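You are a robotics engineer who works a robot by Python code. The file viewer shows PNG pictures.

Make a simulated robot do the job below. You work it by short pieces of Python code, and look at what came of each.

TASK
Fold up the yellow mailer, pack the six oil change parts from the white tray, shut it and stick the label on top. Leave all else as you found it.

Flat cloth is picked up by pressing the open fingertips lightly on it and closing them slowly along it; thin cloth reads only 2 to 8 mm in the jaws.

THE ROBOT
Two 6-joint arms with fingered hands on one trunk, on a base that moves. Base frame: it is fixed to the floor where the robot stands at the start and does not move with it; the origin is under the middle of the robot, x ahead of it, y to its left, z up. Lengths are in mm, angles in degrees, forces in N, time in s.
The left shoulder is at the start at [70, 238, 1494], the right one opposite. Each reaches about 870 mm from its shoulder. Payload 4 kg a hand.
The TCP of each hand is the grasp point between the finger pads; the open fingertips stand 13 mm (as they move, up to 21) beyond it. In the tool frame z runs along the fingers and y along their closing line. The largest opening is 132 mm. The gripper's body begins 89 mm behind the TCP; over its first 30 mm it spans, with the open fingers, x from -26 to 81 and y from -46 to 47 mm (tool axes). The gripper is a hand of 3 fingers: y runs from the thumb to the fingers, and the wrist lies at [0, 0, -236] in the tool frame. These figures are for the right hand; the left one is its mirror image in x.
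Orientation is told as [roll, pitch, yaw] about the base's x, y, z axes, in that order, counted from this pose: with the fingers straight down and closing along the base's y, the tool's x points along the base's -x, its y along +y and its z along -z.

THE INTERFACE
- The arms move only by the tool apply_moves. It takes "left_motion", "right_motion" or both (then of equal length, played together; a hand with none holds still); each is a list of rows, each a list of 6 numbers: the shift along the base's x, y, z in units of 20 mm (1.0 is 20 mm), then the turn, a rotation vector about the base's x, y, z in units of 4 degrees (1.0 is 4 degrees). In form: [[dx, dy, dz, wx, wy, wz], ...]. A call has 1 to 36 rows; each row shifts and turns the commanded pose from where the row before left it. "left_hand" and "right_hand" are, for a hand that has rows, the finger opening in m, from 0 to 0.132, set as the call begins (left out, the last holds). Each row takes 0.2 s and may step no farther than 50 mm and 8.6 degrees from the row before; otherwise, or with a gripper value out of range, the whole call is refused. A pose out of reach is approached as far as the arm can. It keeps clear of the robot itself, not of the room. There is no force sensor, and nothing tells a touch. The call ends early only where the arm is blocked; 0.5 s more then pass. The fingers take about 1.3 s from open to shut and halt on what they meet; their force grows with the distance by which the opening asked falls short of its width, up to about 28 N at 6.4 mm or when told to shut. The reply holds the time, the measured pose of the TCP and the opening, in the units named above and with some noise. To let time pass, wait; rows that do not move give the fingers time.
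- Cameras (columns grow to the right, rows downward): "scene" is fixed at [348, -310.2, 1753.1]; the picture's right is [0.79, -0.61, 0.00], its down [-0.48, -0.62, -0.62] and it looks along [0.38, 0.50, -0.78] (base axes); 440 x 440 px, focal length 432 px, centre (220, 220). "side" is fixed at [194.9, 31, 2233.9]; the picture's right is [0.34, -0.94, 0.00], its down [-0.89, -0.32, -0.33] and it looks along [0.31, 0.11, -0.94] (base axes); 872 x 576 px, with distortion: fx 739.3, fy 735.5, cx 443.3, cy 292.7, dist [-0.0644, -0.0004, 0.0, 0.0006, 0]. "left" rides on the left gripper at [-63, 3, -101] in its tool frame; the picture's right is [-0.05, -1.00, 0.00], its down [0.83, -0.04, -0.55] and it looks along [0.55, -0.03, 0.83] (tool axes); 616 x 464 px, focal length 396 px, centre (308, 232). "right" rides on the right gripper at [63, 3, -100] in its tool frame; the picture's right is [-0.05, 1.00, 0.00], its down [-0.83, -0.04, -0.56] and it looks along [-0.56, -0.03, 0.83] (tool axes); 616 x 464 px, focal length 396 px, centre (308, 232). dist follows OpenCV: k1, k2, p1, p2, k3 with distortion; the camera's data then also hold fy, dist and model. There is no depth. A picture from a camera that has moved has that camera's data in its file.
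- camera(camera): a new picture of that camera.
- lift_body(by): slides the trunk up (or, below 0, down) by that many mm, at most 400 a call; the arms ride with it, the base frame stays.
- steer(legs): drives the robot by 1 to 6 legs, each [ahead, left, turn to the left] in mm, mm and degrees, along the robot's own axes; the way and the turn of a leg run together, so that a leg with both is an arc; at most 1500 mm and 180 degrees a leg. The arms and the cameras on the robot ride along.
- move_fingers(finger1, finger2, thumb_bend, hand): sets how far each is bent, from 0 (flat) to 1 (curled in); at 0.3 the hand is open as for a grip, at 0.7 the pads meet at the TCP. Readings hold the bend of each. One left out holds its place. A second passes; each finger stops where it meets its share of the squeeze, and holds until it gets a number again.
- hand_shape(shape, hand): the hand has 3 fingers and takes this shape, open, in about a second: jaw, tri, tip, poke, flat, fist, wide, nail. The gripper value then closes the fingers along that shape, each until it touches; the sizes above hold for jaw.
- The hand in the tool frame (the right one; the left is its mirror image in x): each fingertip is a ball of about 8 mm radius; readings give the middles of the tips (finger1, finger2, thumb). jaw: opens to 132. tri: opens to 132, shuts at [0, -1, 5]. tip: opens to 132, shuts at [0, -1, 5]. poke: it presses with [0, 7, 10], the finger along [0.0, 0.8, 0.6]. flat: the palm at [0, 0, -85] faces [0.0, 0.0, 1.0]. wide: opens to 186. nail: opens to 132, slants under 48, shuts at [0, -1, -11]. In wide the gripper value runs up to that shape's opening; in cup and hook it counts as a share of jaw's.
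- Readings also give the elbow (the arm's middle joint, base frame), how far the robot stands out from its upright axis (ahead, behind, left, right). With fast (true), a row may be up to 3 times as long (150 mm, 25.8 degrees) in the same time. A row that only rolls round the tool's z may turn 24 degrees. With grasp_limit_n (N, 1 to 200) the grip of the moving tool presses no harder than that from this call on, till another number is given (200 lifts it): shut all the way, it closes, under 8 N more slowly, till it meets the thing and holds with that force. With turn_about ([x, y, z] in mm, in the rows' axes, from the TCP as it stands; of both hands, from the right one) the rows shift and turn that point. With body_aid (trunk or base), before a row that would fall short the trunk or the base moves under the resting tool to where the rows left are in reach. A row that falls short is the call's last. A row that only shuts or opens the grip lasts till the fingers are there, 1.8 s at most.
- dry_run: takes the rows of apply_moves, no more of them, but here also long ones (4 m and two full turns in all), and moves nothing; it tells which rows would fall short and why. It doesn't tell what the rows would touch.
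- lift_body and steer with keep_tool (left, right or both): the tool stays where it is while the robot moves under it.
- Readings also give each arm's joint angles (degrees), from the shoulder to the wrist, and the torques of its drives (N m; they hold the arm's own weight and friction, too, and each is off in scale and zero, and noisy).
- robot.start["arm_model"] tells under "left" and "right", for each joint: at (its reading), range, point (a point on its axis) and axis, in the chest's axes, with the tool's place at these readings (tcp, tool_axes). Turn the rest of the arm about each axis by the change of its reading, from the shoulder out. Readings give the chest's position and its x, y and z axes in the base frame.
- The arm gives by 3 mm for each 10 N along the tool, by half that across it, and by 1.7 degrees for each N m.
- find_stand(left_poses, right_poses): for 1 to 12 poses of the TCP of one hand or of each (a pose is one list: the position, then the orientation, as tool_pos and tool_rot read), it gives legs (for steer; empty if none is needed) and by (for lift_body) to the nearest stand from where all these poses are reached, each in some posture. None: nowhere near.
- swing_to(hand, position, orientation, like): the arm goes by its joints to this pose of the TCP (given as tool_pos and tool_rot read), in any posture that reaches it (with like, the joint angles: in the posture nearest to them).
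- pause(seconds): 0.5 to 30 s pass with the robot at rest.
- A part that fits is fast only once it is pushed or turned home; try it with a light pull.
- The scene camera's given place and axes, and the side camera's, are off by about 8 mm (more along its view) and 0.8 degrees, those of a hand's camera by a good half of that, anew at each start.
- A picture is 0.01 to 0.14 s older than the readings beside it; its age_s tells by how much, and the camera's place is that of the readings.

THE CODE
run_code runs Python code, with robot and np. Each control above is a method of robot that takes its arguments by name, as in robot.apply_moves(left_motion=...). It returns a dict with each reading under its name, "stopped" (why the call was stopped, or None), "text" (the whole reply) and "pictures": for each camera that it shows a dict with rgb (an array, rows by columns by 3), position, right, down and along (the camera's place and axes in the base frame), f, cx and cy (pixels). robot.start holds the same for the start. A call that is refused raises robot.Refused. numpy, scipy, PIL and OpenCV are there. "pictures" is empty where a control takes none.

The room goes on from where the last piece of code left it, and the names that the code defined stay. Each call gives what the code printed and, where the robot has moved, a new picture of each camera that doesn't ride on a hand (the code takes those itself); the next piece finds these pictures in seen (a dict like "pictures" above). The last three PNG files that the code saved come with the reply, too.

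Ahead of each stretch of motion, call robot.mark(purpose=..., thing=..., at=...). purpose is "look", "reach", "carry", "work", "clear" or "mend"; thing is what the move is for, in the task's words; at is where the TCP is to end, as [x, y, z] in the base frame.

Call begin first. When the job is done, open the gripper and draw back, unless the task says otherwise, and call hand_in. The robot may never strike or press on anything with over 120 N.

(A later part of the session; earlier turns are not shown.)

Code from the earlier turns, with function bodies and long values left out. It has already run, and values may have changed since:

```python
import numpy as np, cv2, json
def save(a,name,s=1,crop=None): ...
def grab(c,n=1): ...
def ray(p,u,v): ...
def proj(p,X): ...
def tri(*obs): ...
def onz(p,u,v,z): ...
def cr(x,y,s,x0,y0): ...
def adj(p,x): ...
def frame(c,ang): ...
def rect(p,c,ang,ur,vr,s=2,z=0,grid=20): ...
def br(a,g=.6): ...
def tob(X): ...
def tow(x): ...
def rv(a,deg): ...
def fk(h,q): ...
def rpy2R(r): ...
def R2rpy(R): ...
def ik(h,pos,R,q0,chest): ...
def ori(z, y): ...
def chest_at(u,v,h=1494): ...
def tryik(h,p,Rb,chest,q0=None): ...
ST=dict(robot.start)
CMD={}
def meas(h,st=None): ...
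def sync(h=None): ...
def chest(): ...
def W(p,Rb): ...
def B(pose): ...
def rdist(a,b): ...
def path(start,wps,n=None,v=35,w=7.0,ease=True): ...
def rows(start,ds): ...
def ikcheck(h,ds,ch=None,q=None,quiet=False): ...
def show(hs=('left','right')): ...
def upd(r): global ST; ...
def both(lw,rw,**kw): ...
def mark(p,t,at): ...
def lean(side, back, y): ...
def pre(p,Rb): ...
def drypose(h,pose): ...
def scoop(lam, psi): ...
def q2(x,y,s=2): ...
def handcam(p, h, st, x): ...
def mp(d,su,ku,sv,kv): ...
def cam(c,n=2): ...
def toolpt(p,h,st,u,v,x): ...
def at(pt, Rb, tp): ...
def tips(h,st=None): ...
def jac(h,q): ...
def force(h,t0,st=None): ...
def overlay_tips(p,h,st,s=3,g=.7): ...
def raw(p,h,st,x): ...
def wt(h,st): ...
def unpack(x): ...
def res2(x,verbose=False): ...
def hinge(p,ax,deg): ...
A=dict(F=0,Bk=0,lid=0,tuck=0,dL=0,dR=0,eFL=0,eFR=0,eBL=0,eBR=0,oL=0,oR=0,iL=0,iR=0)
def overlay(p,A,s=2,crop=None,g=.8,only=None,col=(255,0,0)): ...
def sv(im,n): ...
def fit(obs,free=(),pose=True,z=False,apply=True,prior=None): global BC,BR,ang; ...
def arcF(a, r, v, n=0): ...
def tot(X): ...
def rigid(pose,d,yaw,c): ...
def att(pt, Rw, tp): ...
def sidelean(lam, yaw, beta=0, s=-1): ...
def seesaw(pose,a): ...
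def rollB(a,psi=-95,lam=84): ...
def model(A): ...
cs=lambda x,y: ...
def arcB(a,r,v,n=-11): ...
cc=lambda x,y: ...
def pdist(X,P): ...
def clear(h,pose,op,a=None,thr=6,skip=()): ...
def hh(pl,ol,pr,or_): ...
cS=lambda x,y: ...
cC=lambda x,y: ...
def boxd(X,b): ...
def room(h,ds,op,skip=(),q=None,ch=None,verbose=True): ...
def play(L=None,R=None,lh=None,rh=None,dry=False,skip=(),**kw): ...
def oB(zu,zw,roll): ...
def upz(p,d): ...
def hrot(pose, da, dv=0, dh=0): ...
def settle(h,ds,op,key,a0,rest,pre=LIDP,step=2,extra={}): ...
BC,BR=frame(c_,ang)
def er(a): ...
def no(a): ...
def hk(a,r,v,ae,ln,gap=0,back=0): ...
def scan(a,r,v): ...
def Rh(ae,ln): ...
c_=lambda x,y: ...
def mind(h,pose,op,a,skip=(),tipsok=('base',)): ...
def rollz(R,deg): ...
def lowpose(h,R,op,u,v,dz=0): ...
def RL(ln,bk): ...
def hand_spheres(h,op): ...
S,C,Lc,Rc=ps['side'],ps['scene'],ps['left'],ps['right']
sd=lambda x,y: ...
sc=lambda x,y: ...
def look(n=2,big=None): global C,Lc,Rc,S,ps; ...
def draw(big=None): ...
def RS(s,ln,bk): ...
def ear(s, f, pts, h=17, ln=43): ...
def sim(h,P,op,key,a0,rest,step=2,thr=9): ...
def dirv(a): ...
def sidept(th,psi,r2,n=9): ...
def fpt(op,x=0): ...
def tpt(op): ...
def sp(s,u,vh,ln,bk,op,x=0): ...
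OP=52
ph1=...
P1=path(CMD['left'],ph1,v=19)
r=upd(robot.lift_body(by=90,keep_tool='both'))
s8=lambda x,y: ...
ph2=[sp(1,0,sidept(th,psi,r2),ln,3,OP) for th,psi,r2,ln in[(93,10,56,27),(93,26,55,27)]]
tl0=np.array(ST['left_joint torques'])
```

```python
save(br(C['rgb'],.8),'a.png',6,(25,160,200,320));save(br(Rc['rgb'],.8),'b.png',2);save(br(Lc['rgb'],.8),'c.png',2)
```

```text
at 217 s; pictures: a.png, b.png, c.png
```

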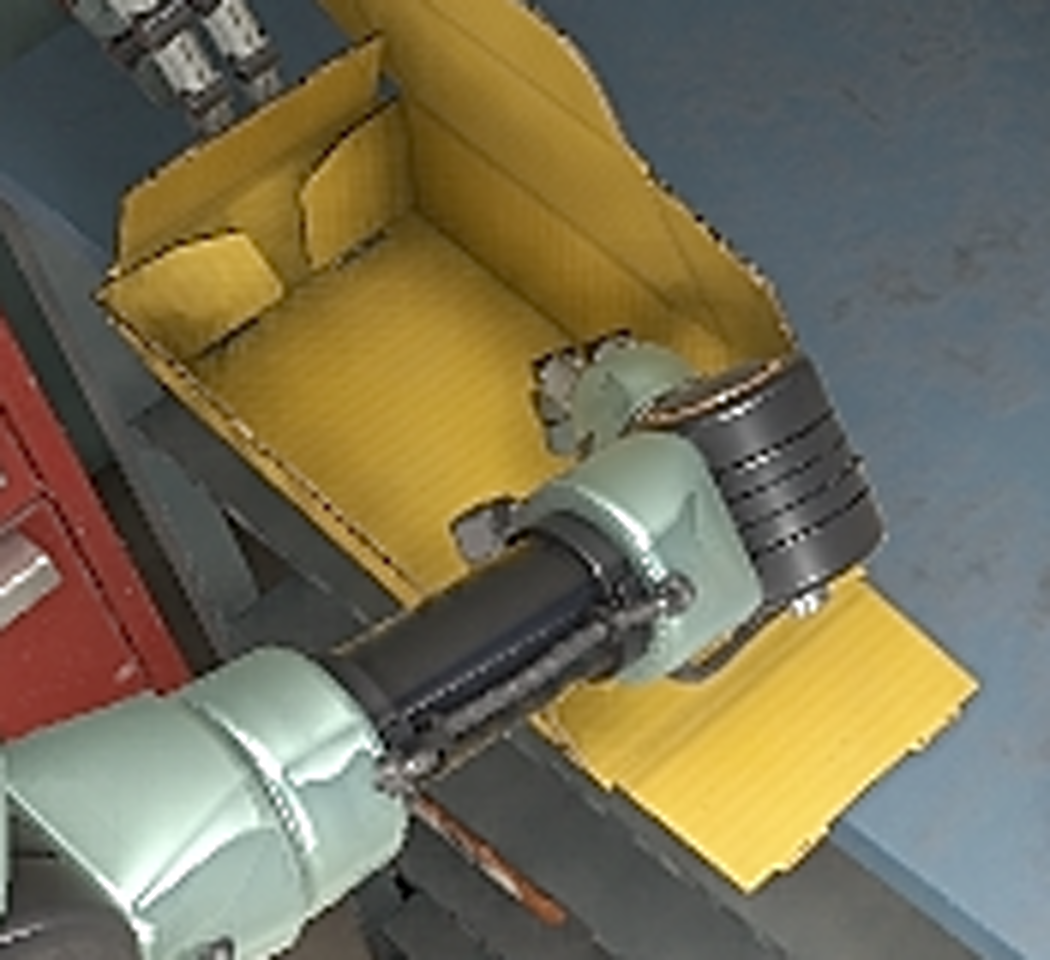

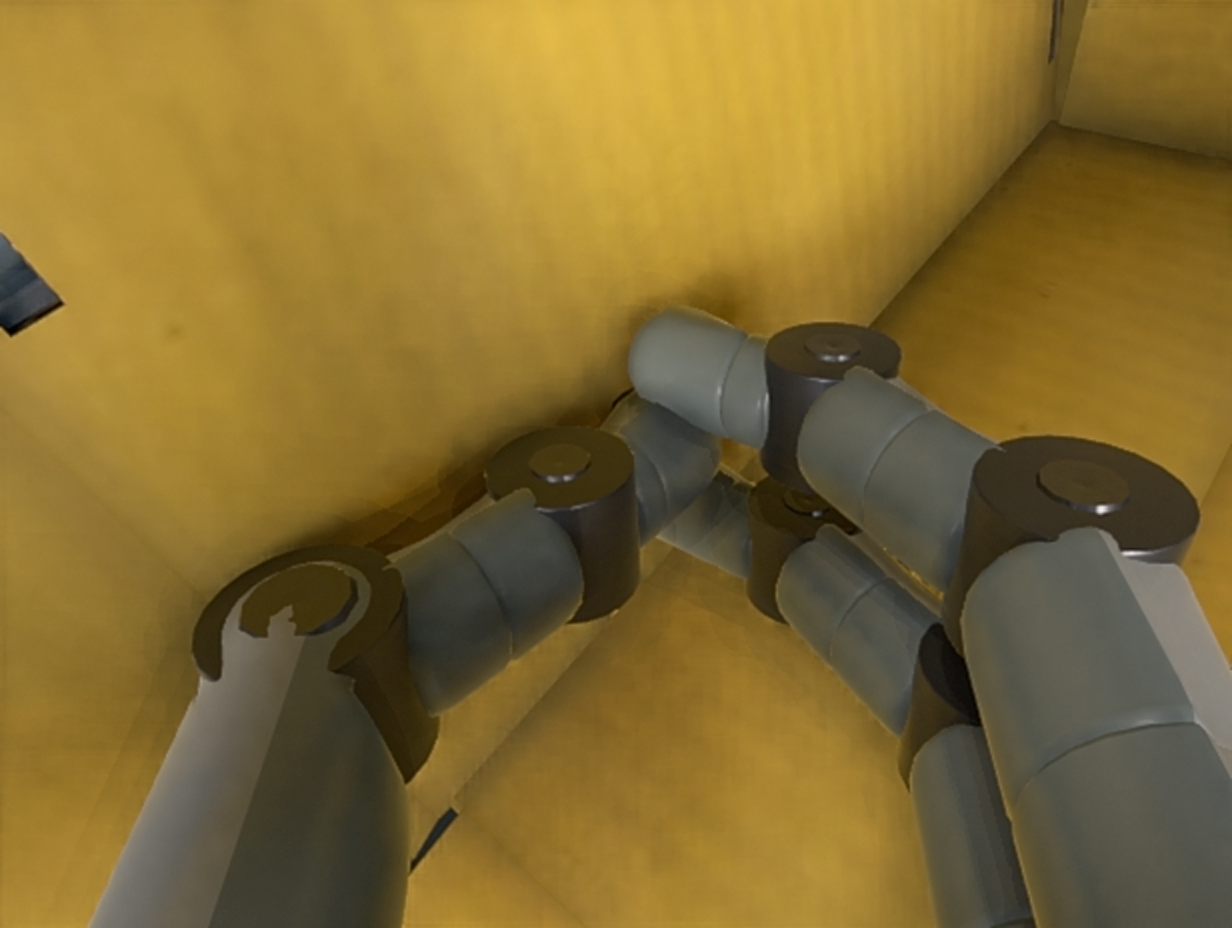

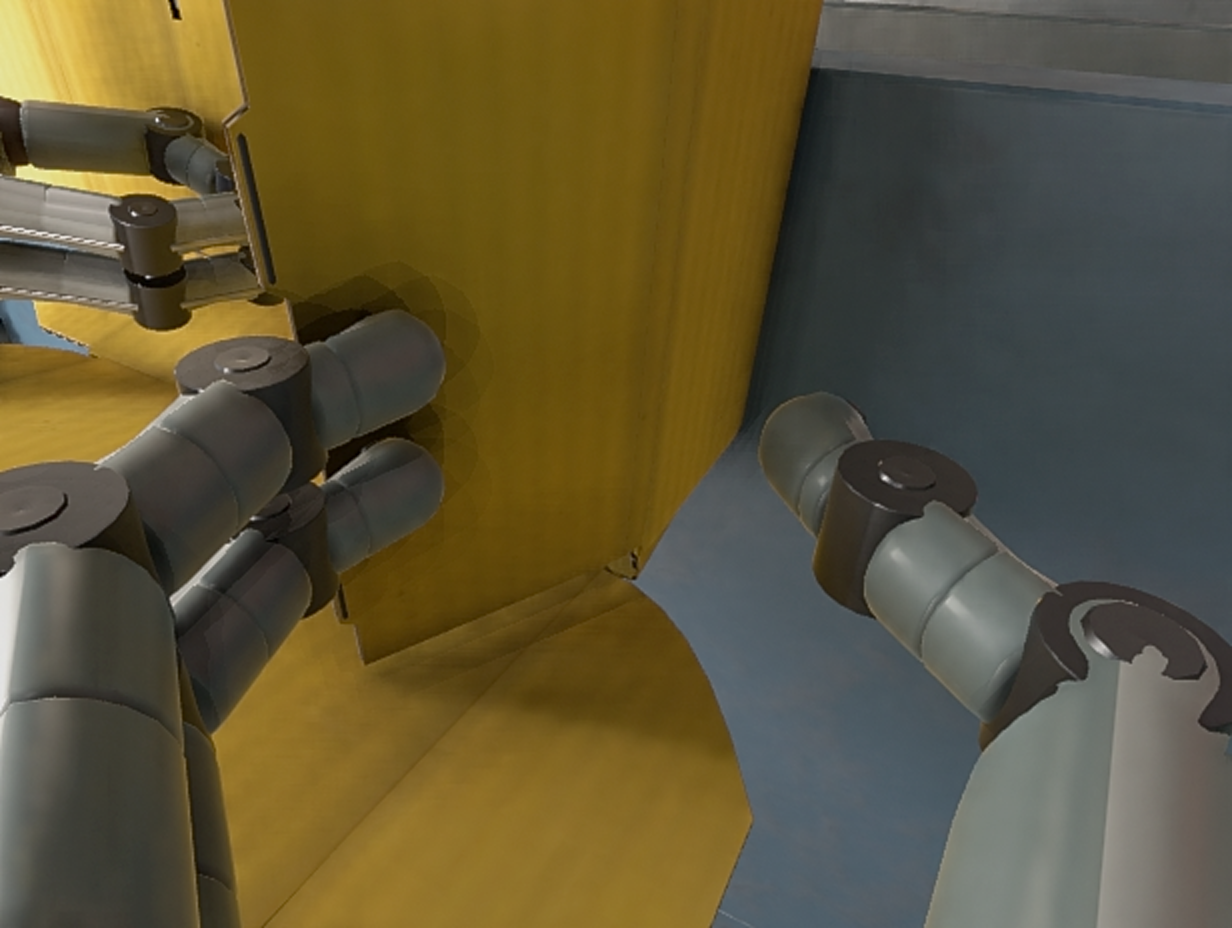

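```python
s6=lambda x,y:cr(x,y,6,25,160)
A.update(eFL=98,eBL=98,F=80,Bk=79)
fit([(C,'iR',(60.6,-256.3),s6(979,686)),(C,'iR',(-60.6,-256.3),s6(749,893)),(C,'base',(66.7,110.3),s6(412,207)),(C,'base',(35.1,106.7),s6(362,248)),(C,'base',(-35.1,106.7),s6(228,339)),
(C,'iL',(60.6,256.3),s6(380,36)),(C,'iL',(-60.6,256.3),s6(124,197)),(C,'F',(-136.2,110.3),s6(99,295)),(C,'F',(-125.4,0),s6(243,440)),(C,'eFL',(-117.7,172.4),s6(243,231)),(C,'eBL',(117.7,172.4),s6(302,192)),
(Rc,'base',(66.7,112.8),q2(1055,121)),(Rc,'base',(-21.3,-104.5),q2(64,304)),(Lc,'iL',(60.6,256.3,-2),q2(366,664)),(Lc,'dL',(192.9,162),q2(753,819)),(Lc,'Bk',(136.2,110.3),q2(637,579)),(S,'dL',(237.6,162),sd(217,106)),(S,'dR',(237.6,-162),sd(755,186))],free=('oL','iL','Bk','F','lid','eFL','eBL'))
print(tot(BC),tips('left'));draw();sv(overlay(C,A,8,crop=(25,150,135,260)),'a.png')
```

```text
iR (60.6, -256.3) [ 0.6 -0.7]; iR (-60.6, -256.3) [ 0.9 -0.8]; base (66.7, 110.3) [0.1 0.2]; base (35.1, 106.7) [-0.2  0.5]; base (-35.1, 106.7) [0.2 0.3]; iL (60.6, 256.3) [-0.2 -0.4]; iL (-60.6, 256.3) [-0.2 -0.2]; F (-136.2, 110.3) [-1.5 -1.1]; F (-125.4, 0) [3.5 1.3]; eFL (-117.7, 172.4) [-0.  0.]; eBL (117.7, 172.4) [ 0. -0.]; base (66.7, 112.8) [ 0.2 -0.5]; base (-21.3, -104.5) [ 0.2 -0.2]; iL (60.6, 256.3, -2) [-0.  -0.2]; dL (192.9, 162) [-0.7  0.8]; Bk (136.2, 110.3) [-2.8  0. ]; dL (237.6, 162) [-1.8  0.7]; dR (237.6, -162) [-0.2  1. ]; 
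shift [-4.5  0.3 -1.7 -0. ] {'oL': 88.4, 'iL': 32.7, 'Bk': 80.1, 'F': 81.1, 'lid': 21.8, 'eFL': 100.5, 'eBL': 101.1}
[-140.3    1.3    0. ] [[-12.2  92.6 128.8]
 [ 12.1  91.4 130.8]
 [ -0.8 152.6 100. ]]
at 217 s; pictures: b.png, c.png, a.png
```

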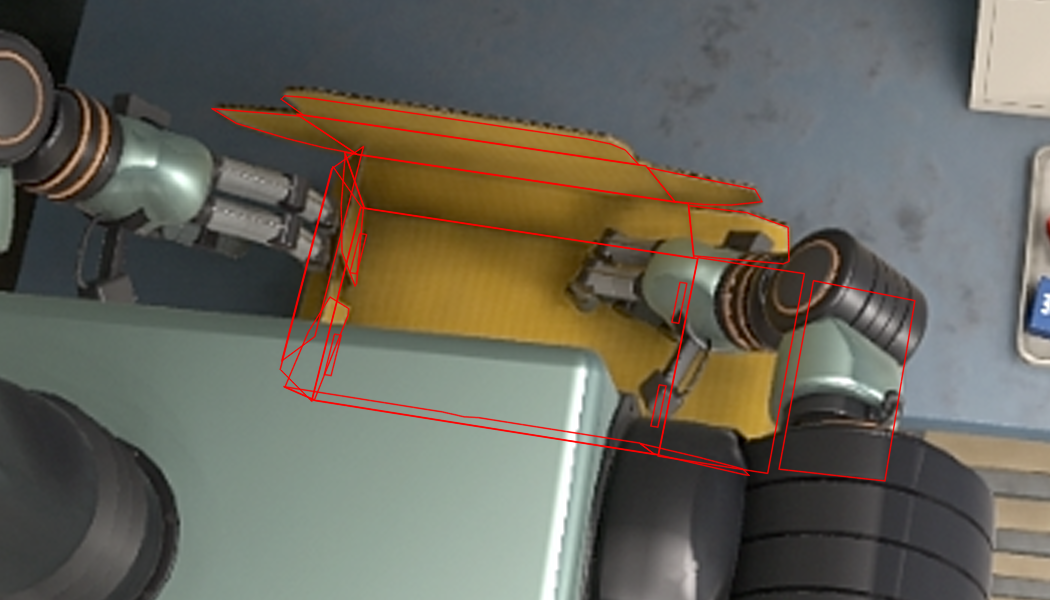

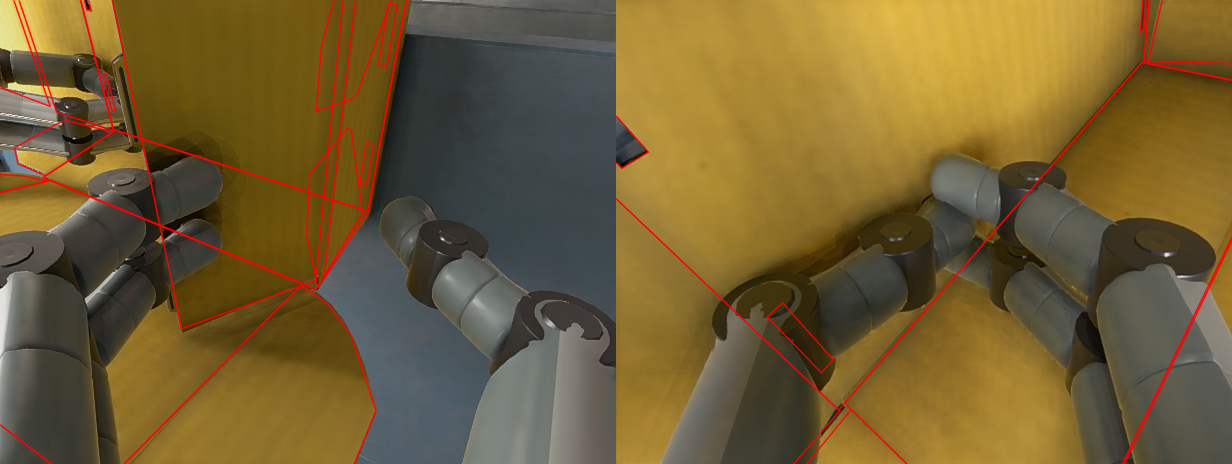

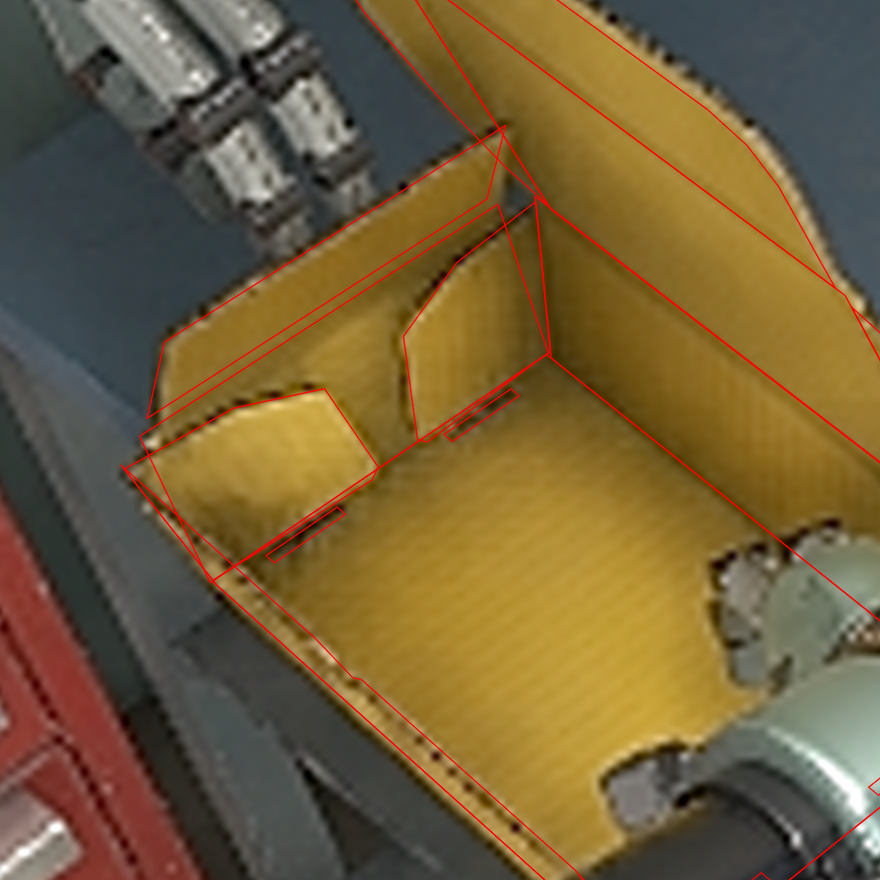

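```python
def sq(s,th,psi,r2,ln,op,dv=-1.5,dh=-1.5,bk=3):return sp(s,0,sidept(th,psi,r2)+[dv,dh],ln,bk,op)
ph2=[sq(1,*x) for x in[(91,50,53,27,OP),(91,70,50,26,OP),(90,90,48,25,OP),(90,112,48,24,OP),(90,132,52,23,OP)]]
P2=path(CMD['left'],ph2,v=11);ikcheck('left',P2)
print([tob(d[0]+d[1]@tpt(OP)).round() for d in ph2])
play(L=P2)
A.update(oL=90,iL=132,eFL=92,eBL=92)
look();sv(overlay(C,A,8,crop=(25,150,135,260)),'a.png');show();print(tips('left'),force('left',tl0))
```

```text
left rows 10 ik err 0.0 margin 3 maxstep 2 end q [-14.  -6.   0. 101.  17. -87. -97.] []
[array([  2., 133.,  83.]), array([  2., 124.,  68.]), array([  2., 121.,  53.]), array([  1., 121.,  34.]), array([  1., 124.,  16.])]
left box pos [-0.2 94.8 35.2] meas-cmd [-0.7  0.9  1.7] rot dev [-0.3 -0.3  0.2] w 52.4 jaw q [-14.4, -6.0, 0.0, 102.4, 17.7, -87.0, -96.2] tq [2.32, -0.86, -0.12, 5.38, -0.18, -0.04, -0.03]
right box pos [ 31.6 -60.1   7.8] meas-cmd [2.7 0.7 7.9] rot dev [ 0.  -0.9 -0.4] w 0.1 jaw q [-13.9, -5.0, 0.0, 86.8, 43.7, -66.3, -87.0] tq [-1.66, 1.69, -0.26, -1.41, -1.93, 0.23, -0.05]
[[-12.8  61.2  43.3]
 [ 11.7  61.4  44.7]
 [  0.5 124.8  17.9]] [-1.1  2.1  5.4]
at 220 s; pictures: scene, side, b.png, c.png, a.png
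```

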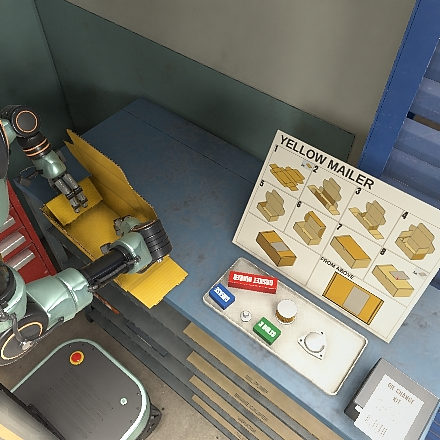

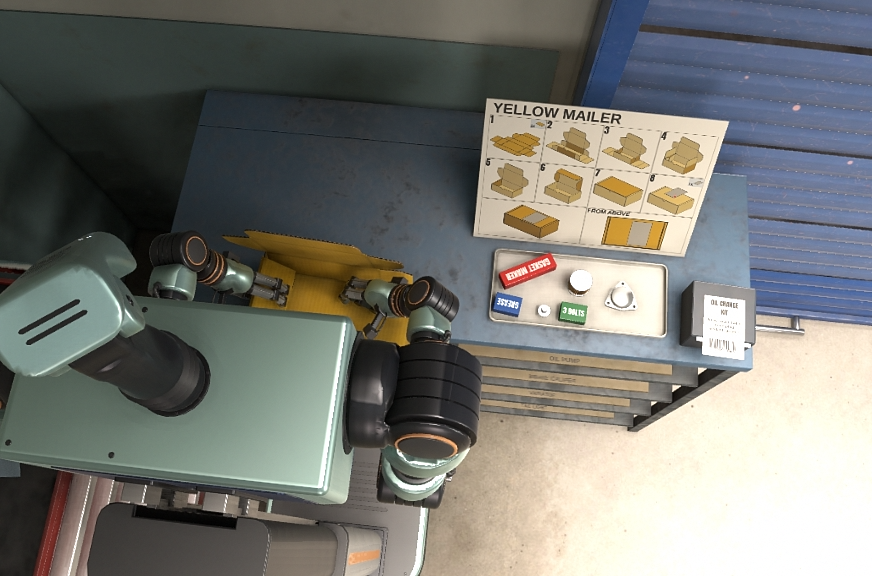

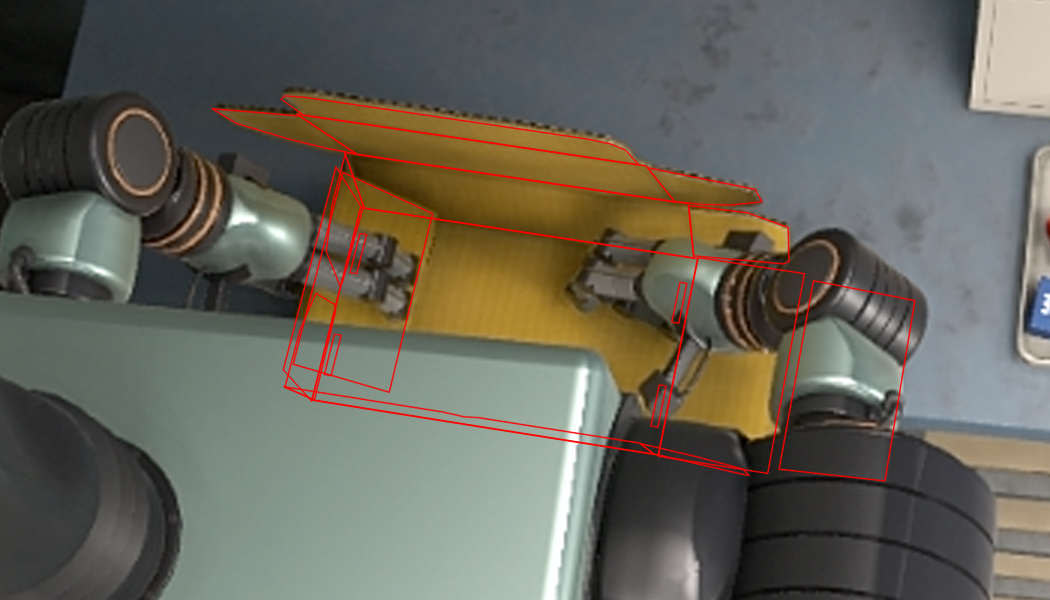

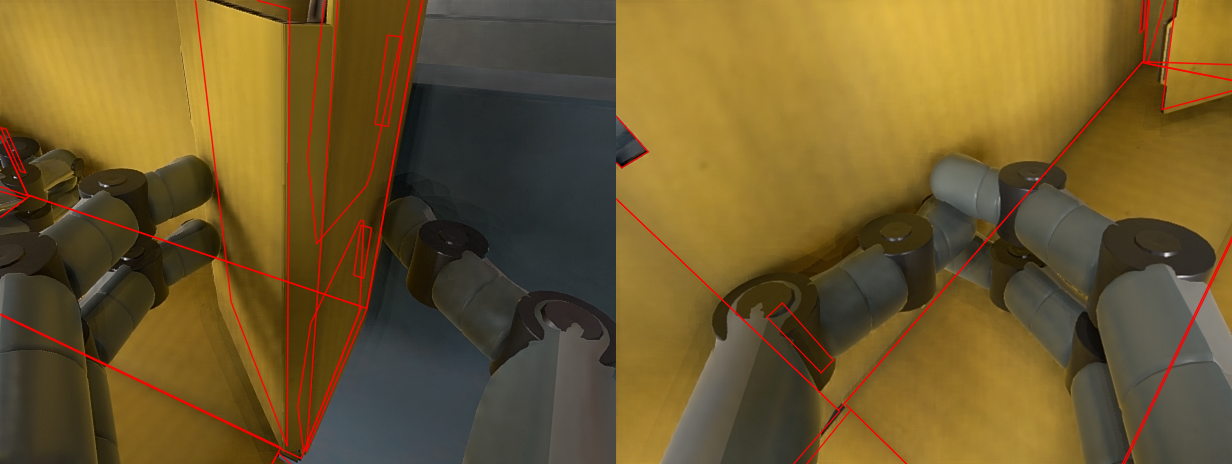

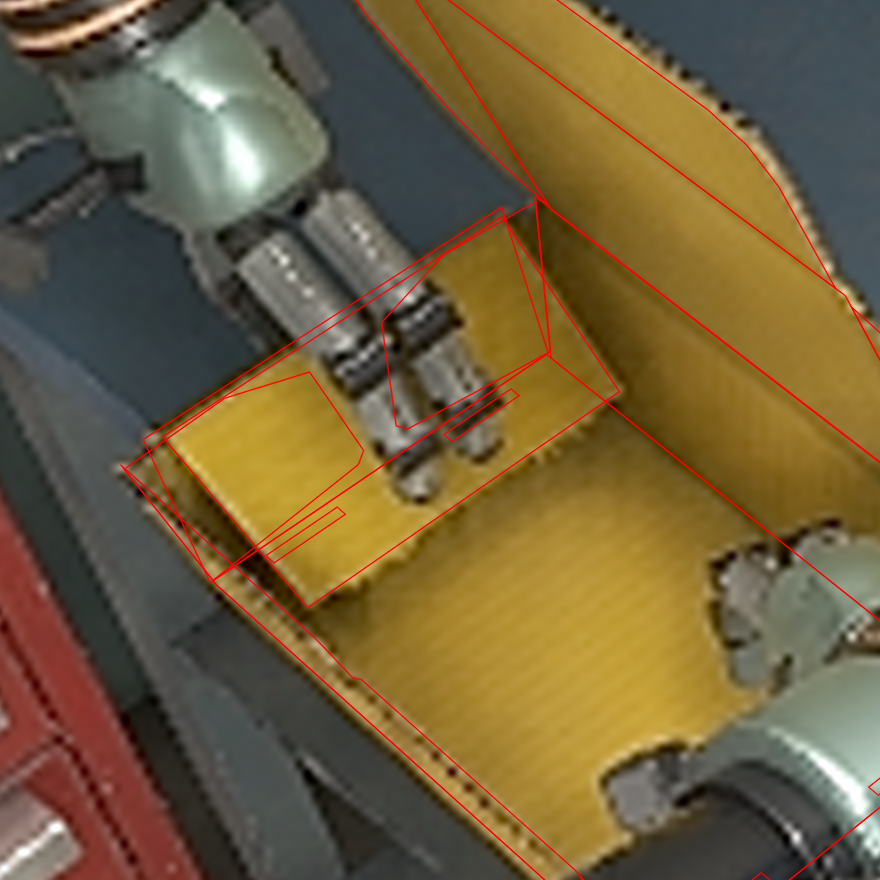

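```python
e1=W((0,102,31),RS(1,20,3));e2=W((0,108.8,31),RS(1,17.5,3))
P3=path(CMD['left'],[e1,e2],n=9,ease=False);ikcheck('left',P3)
mark('work','yellow mailer: press the left inner wall out against the ears',e2[0])
play(L=P3,lh=0,grasp_limit_n=6)
print(ST['left_width'],tips('left'))
A.update(oL=90,iL=176,eFL=90,eBL=90)
look();sv(overlay(C,A,8,crop=(25,150,135,260)),'a.png');show()
```

```text
left rows 9 ik err 0.0 margin 2 maxstep 1 end q [-14.  -8.   0. 102.  10. -87. -96.] []
41.7 [[-15.9  74.1  36.3]
 [  8.3  75.   37.3]
 [ -2.2 127.6  21.8]]
left box pos [ -3.2 106.7  31.3] meas-cmd [-3.2 -2.1  0.3] rot dev [-0.3 -0.   0.2] w 41.7 jaw q [-14.9, -8.0, 0.0, 103.4, 10.3, -87.3, -96.4] tq [2.5, 1.3, -0.15, 5.17, -1.32, -0.31, -0.06]
right box pos [ 31.6 -60.1   7.8] meas-cmd [2.7 0.7 7.9] rot dev [-0.  -0.7 -0.3] w 0.1 jaw q [-13.8, -5.1, 0.0, 86.8, 43.6, -66.3, -87.0] tq [-1.04, 2.61, -0.12, -1.33, -2.28, 0.31, -0.02]
at 227 s; pictures: scene, side, b.png, c.png, a.png
```

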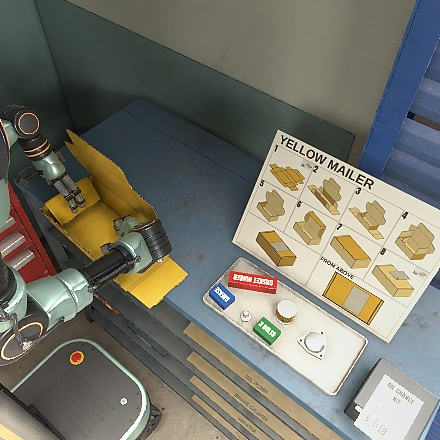

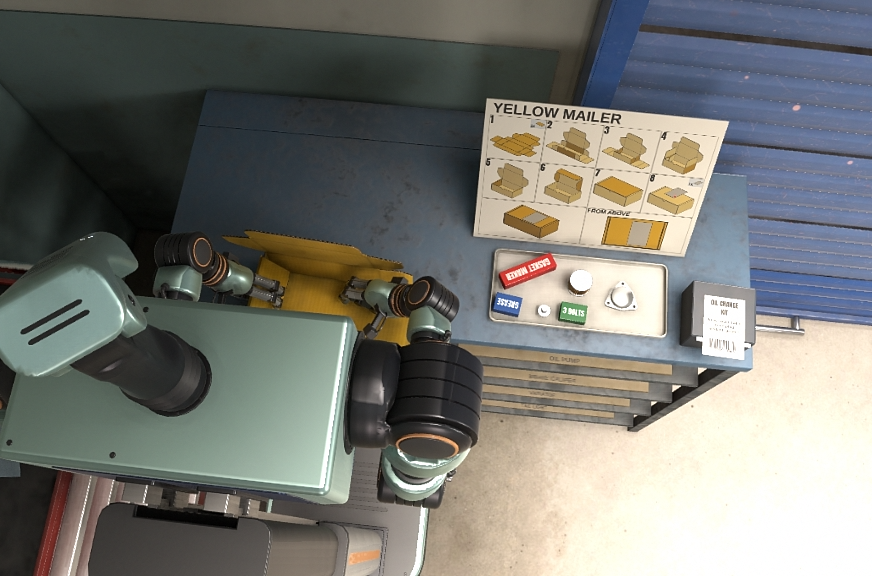

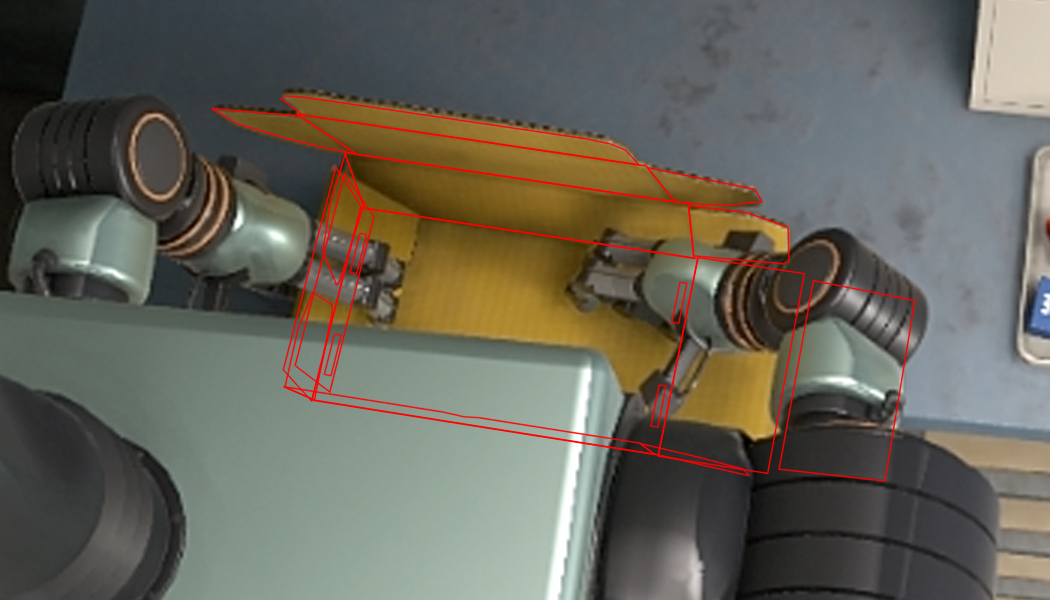

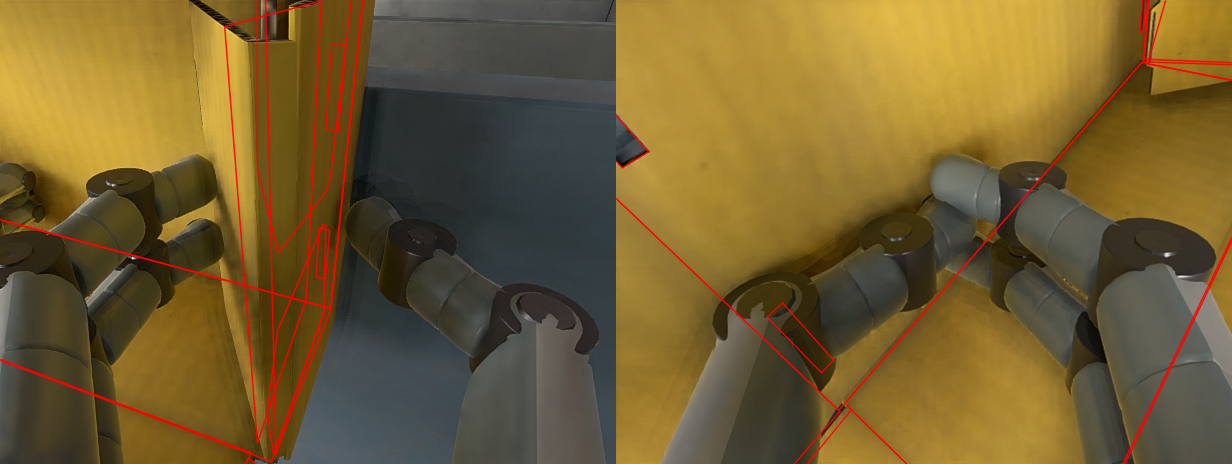

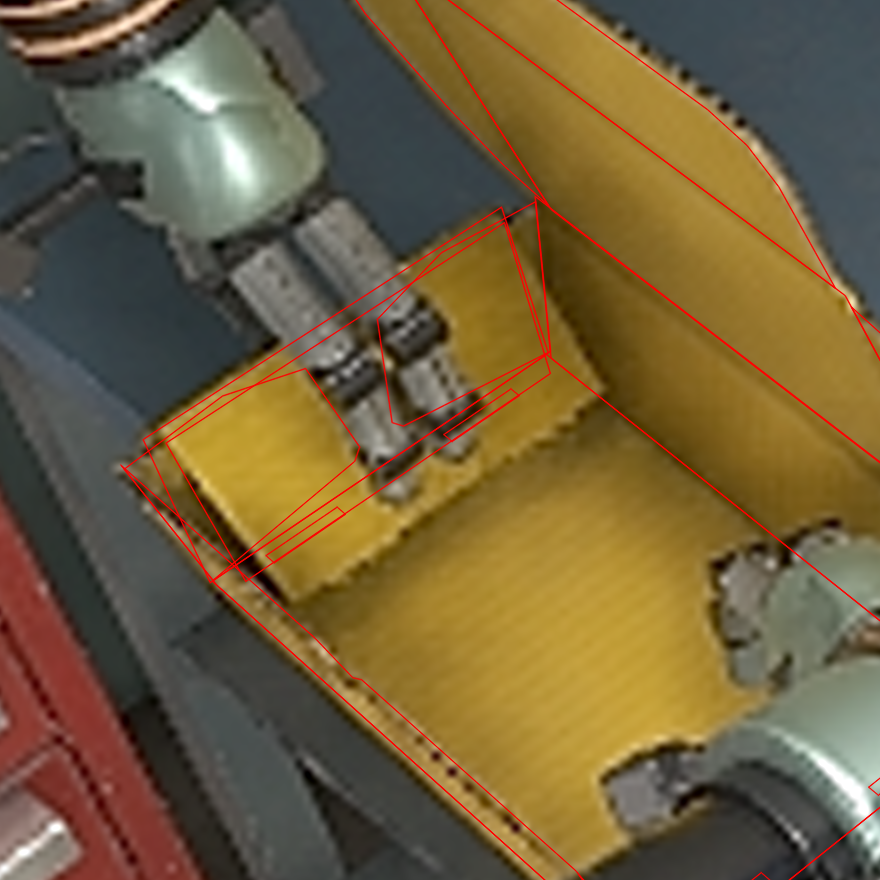

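```python
play(L=[CMD['left']]*4,lh=0,grasp_limit_n=20)
print(ST['left_width'],tips('left'),ST['left_fingertips'])
look();sv(overlay(C,A,8,crop=(25,150,135,260)),'a.png');show()
```

```text
36.3 [[-14.4  75.9  35.1]
 [  9.2  76.1  36.7]
 [ -2.4 121.7  24.9]] [[-11.7, 29.4, 5.1], [11.9, 29.4, 4.7], [-0.1, -17.5, 1.5]]
left box pos [ -2.6 105.5  31.6] meas-cmd [-2.6 -3.3  0.6] rot dev [-0.2  0.1  0.1] w 36.3 jaw q [-14.9, -8.1, 0.0, 103.2, 10.2, -87.3, -96.4] tq [2.64, 0.92, -0.15, 6.5, -1.23, -0.28, -0.06]
right box pos [ 31.6 -60.1   7.7] meas-cmd [2.7 0.7 7.8] rot dev [-0.  -0.7 -0.3] w 0.1 jaw q [-13.9, -5.1, 0.0, 86.8, 43.6, -66.3, -87.0] tq [-1.25, 1.73, -0.24, -1.3, -2.5, 0.47, 0.05]
at 230 s; pictures: scene, side, b.png, c.png, a.png
```

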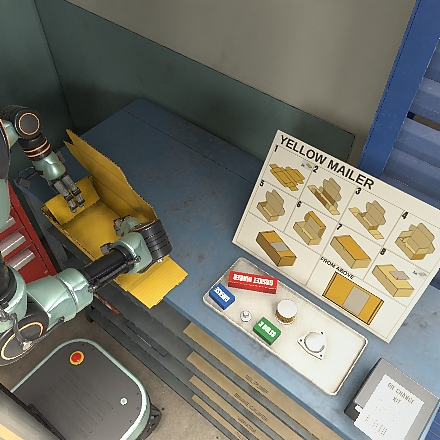

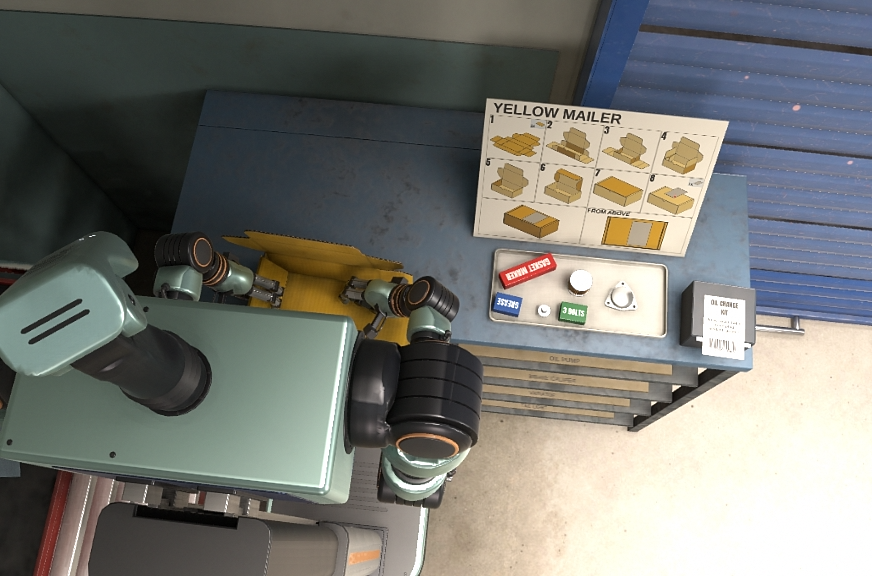

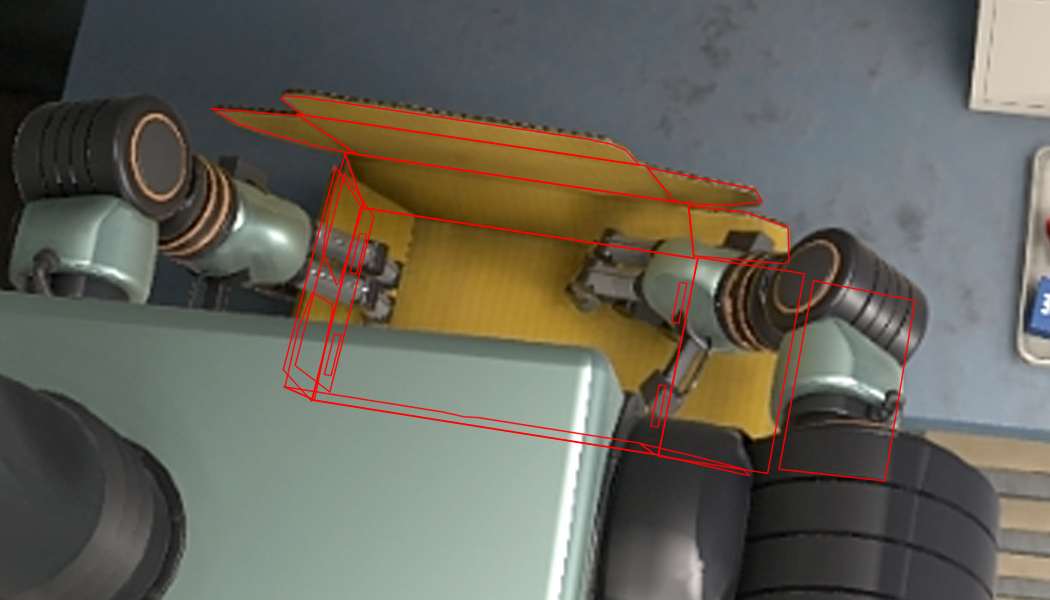

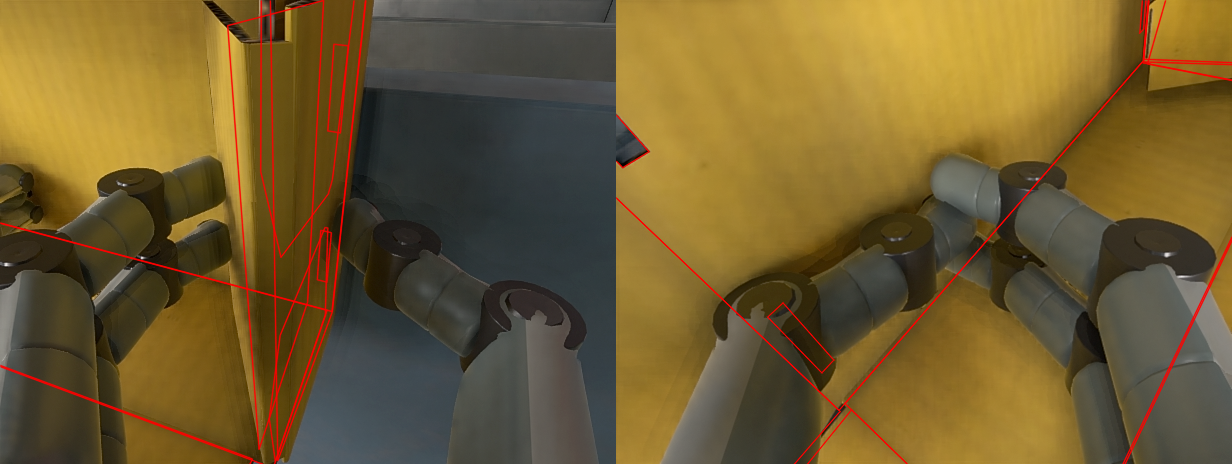

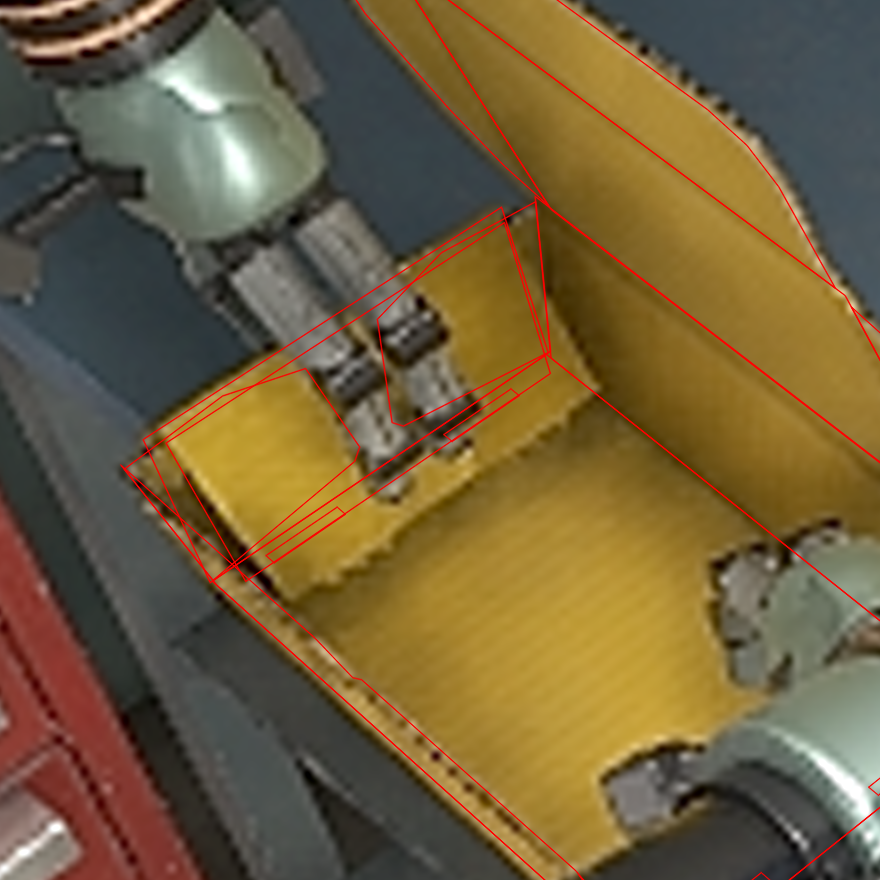

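```python
Lc=cam('left',4)
save(br(Lc['rgb'],.7),'a.png',6,(180,0,380,130));save(br(Lc['rgb'],.7),'b.png',6,(200,360,380,464))
Rc=cam('right',4);save(br(Rc['rgb'],.7),'c.png',7,(490,0,616,120))
print(tob(Lc['position']))
r=upd(robot.apply_moves(left_motion=[[0]*6]*3));print(ST['left_width'],ST['left_fingertips'],ST['left_bend'])
```

```text
[-74.  136.4 127.4]
36.1 [[-11.7, 29.4, 5.1], [11.8, 27.5, 4.7], [-0.1, -17.5, 1.5]] [0.57, 0.58, 0.62]
at 231 s; pictures: scene, side, a.png, b.png, c.png
```

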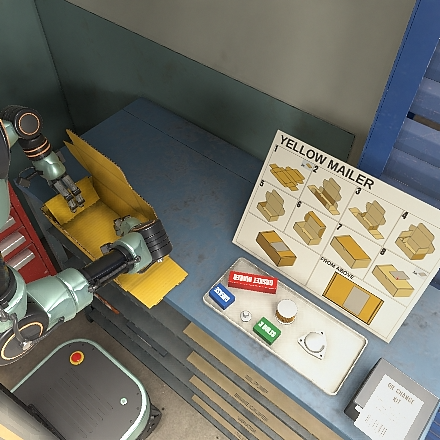

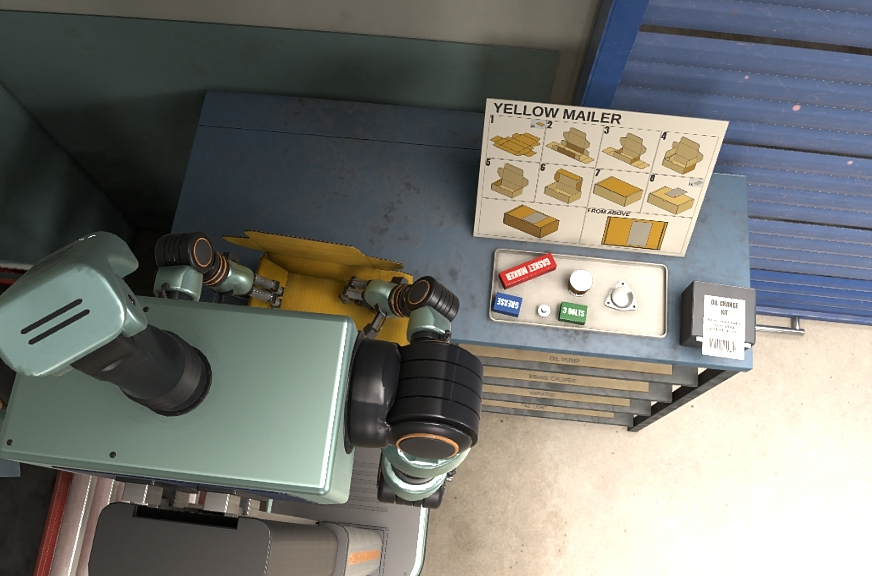

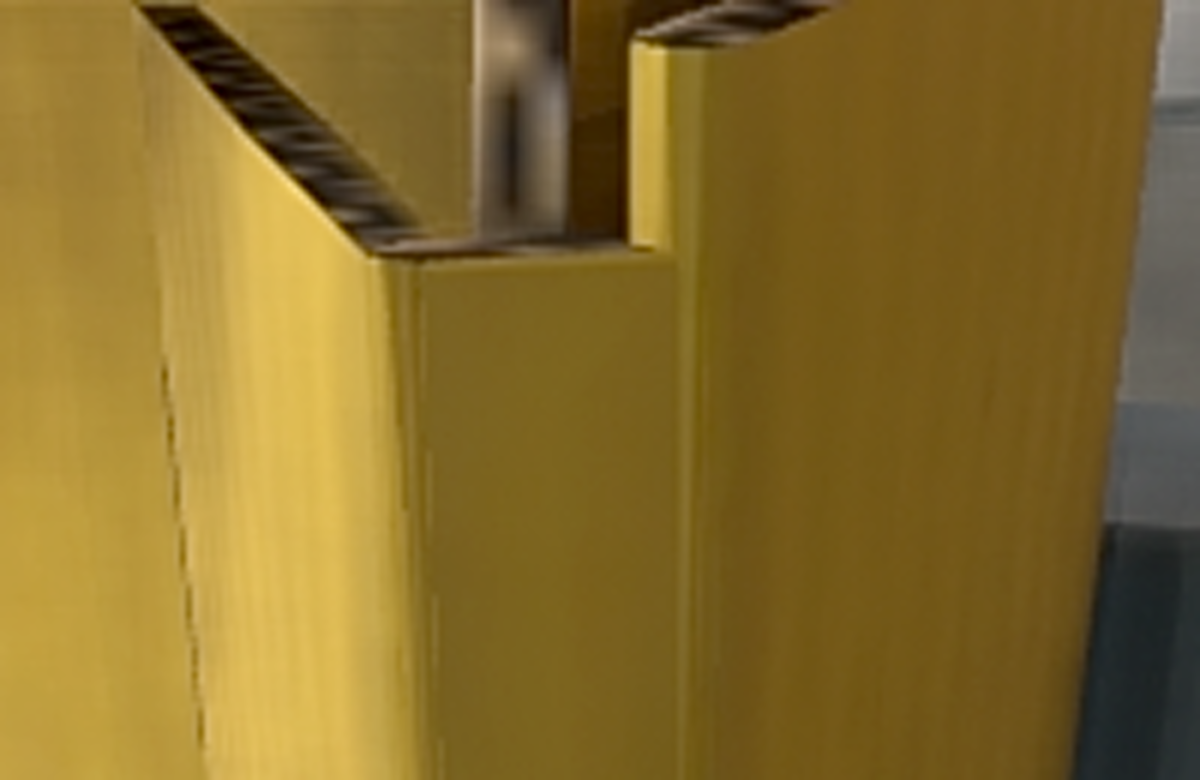

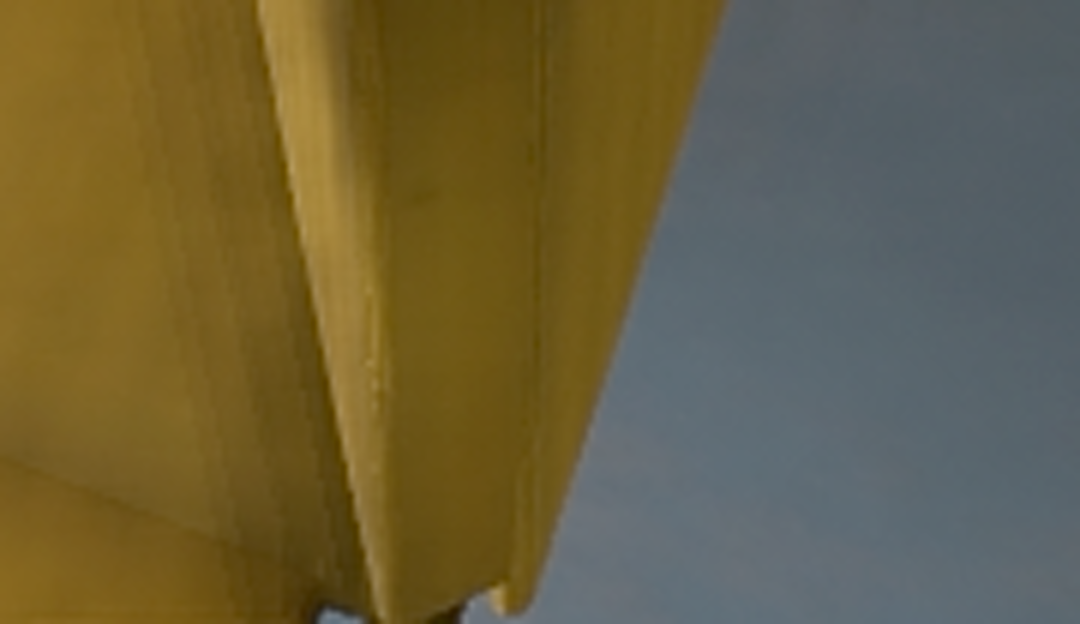

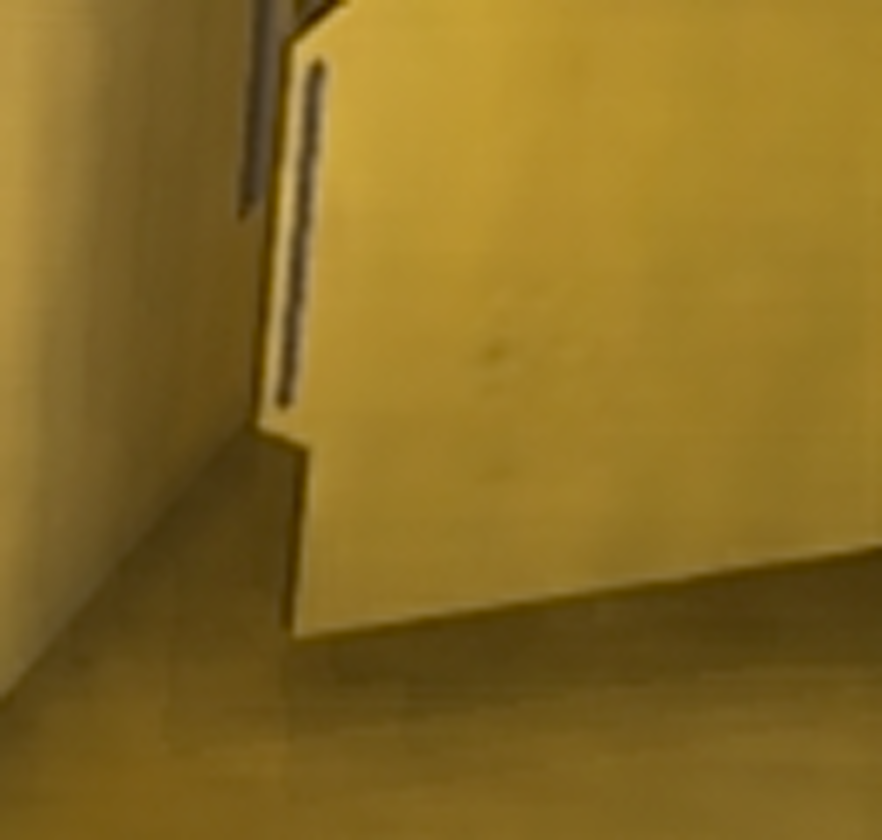

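```python
def onu(p,px,u):
    o,d=ray(p,*px);o=tob(o);d=d@BR;return o+d*(u-o[0])/d[0]
la=lambda x,y:cr(x,y,6,180,0);lb=lambda x,y:cr(x,y,6,200,360);rc=lambda x,y:cr(x,y,7,490,0)
print('inner corner',onu(Rc,rc(295,637),60.6).round(1),'tab',onu(Rc,rc(260,428),47).round(1))
# rays of the ridge corners as (v,h) lines
for nm,px,u in[('2nd crease front',la(385,255),-63.7),('1st crease front',la(675,252),-63.7),('outer top front',la(660,42),-67.5),('2nd crease back',lb(385,622),63.7),('1st crease back',lb(505,585),63.7),('outer top back',lb(515,612),67.5)]:
    print(nm,onu(Lc,px,u).round(1))
C=cam('scene',4);save(br(C['rgb'],.8),'a.png',10,(30,160,125,250))
```

```text
inner corner [60.6 71.1 17.4] tab [47.  71.5 14. ]
2nd crease front [-63.7 113.2  79.6]
1st crease front [-63.7 118.3  76.4]
outer top front [-67.5 117.9  76.2]
2nd crease back [ 63.7 109.6  74. ]
1st crease back [ 63.7 115.1  70.1]
outer top back [ 67.5 115.5  69.6]
at 231 s; pictures: a.png
```

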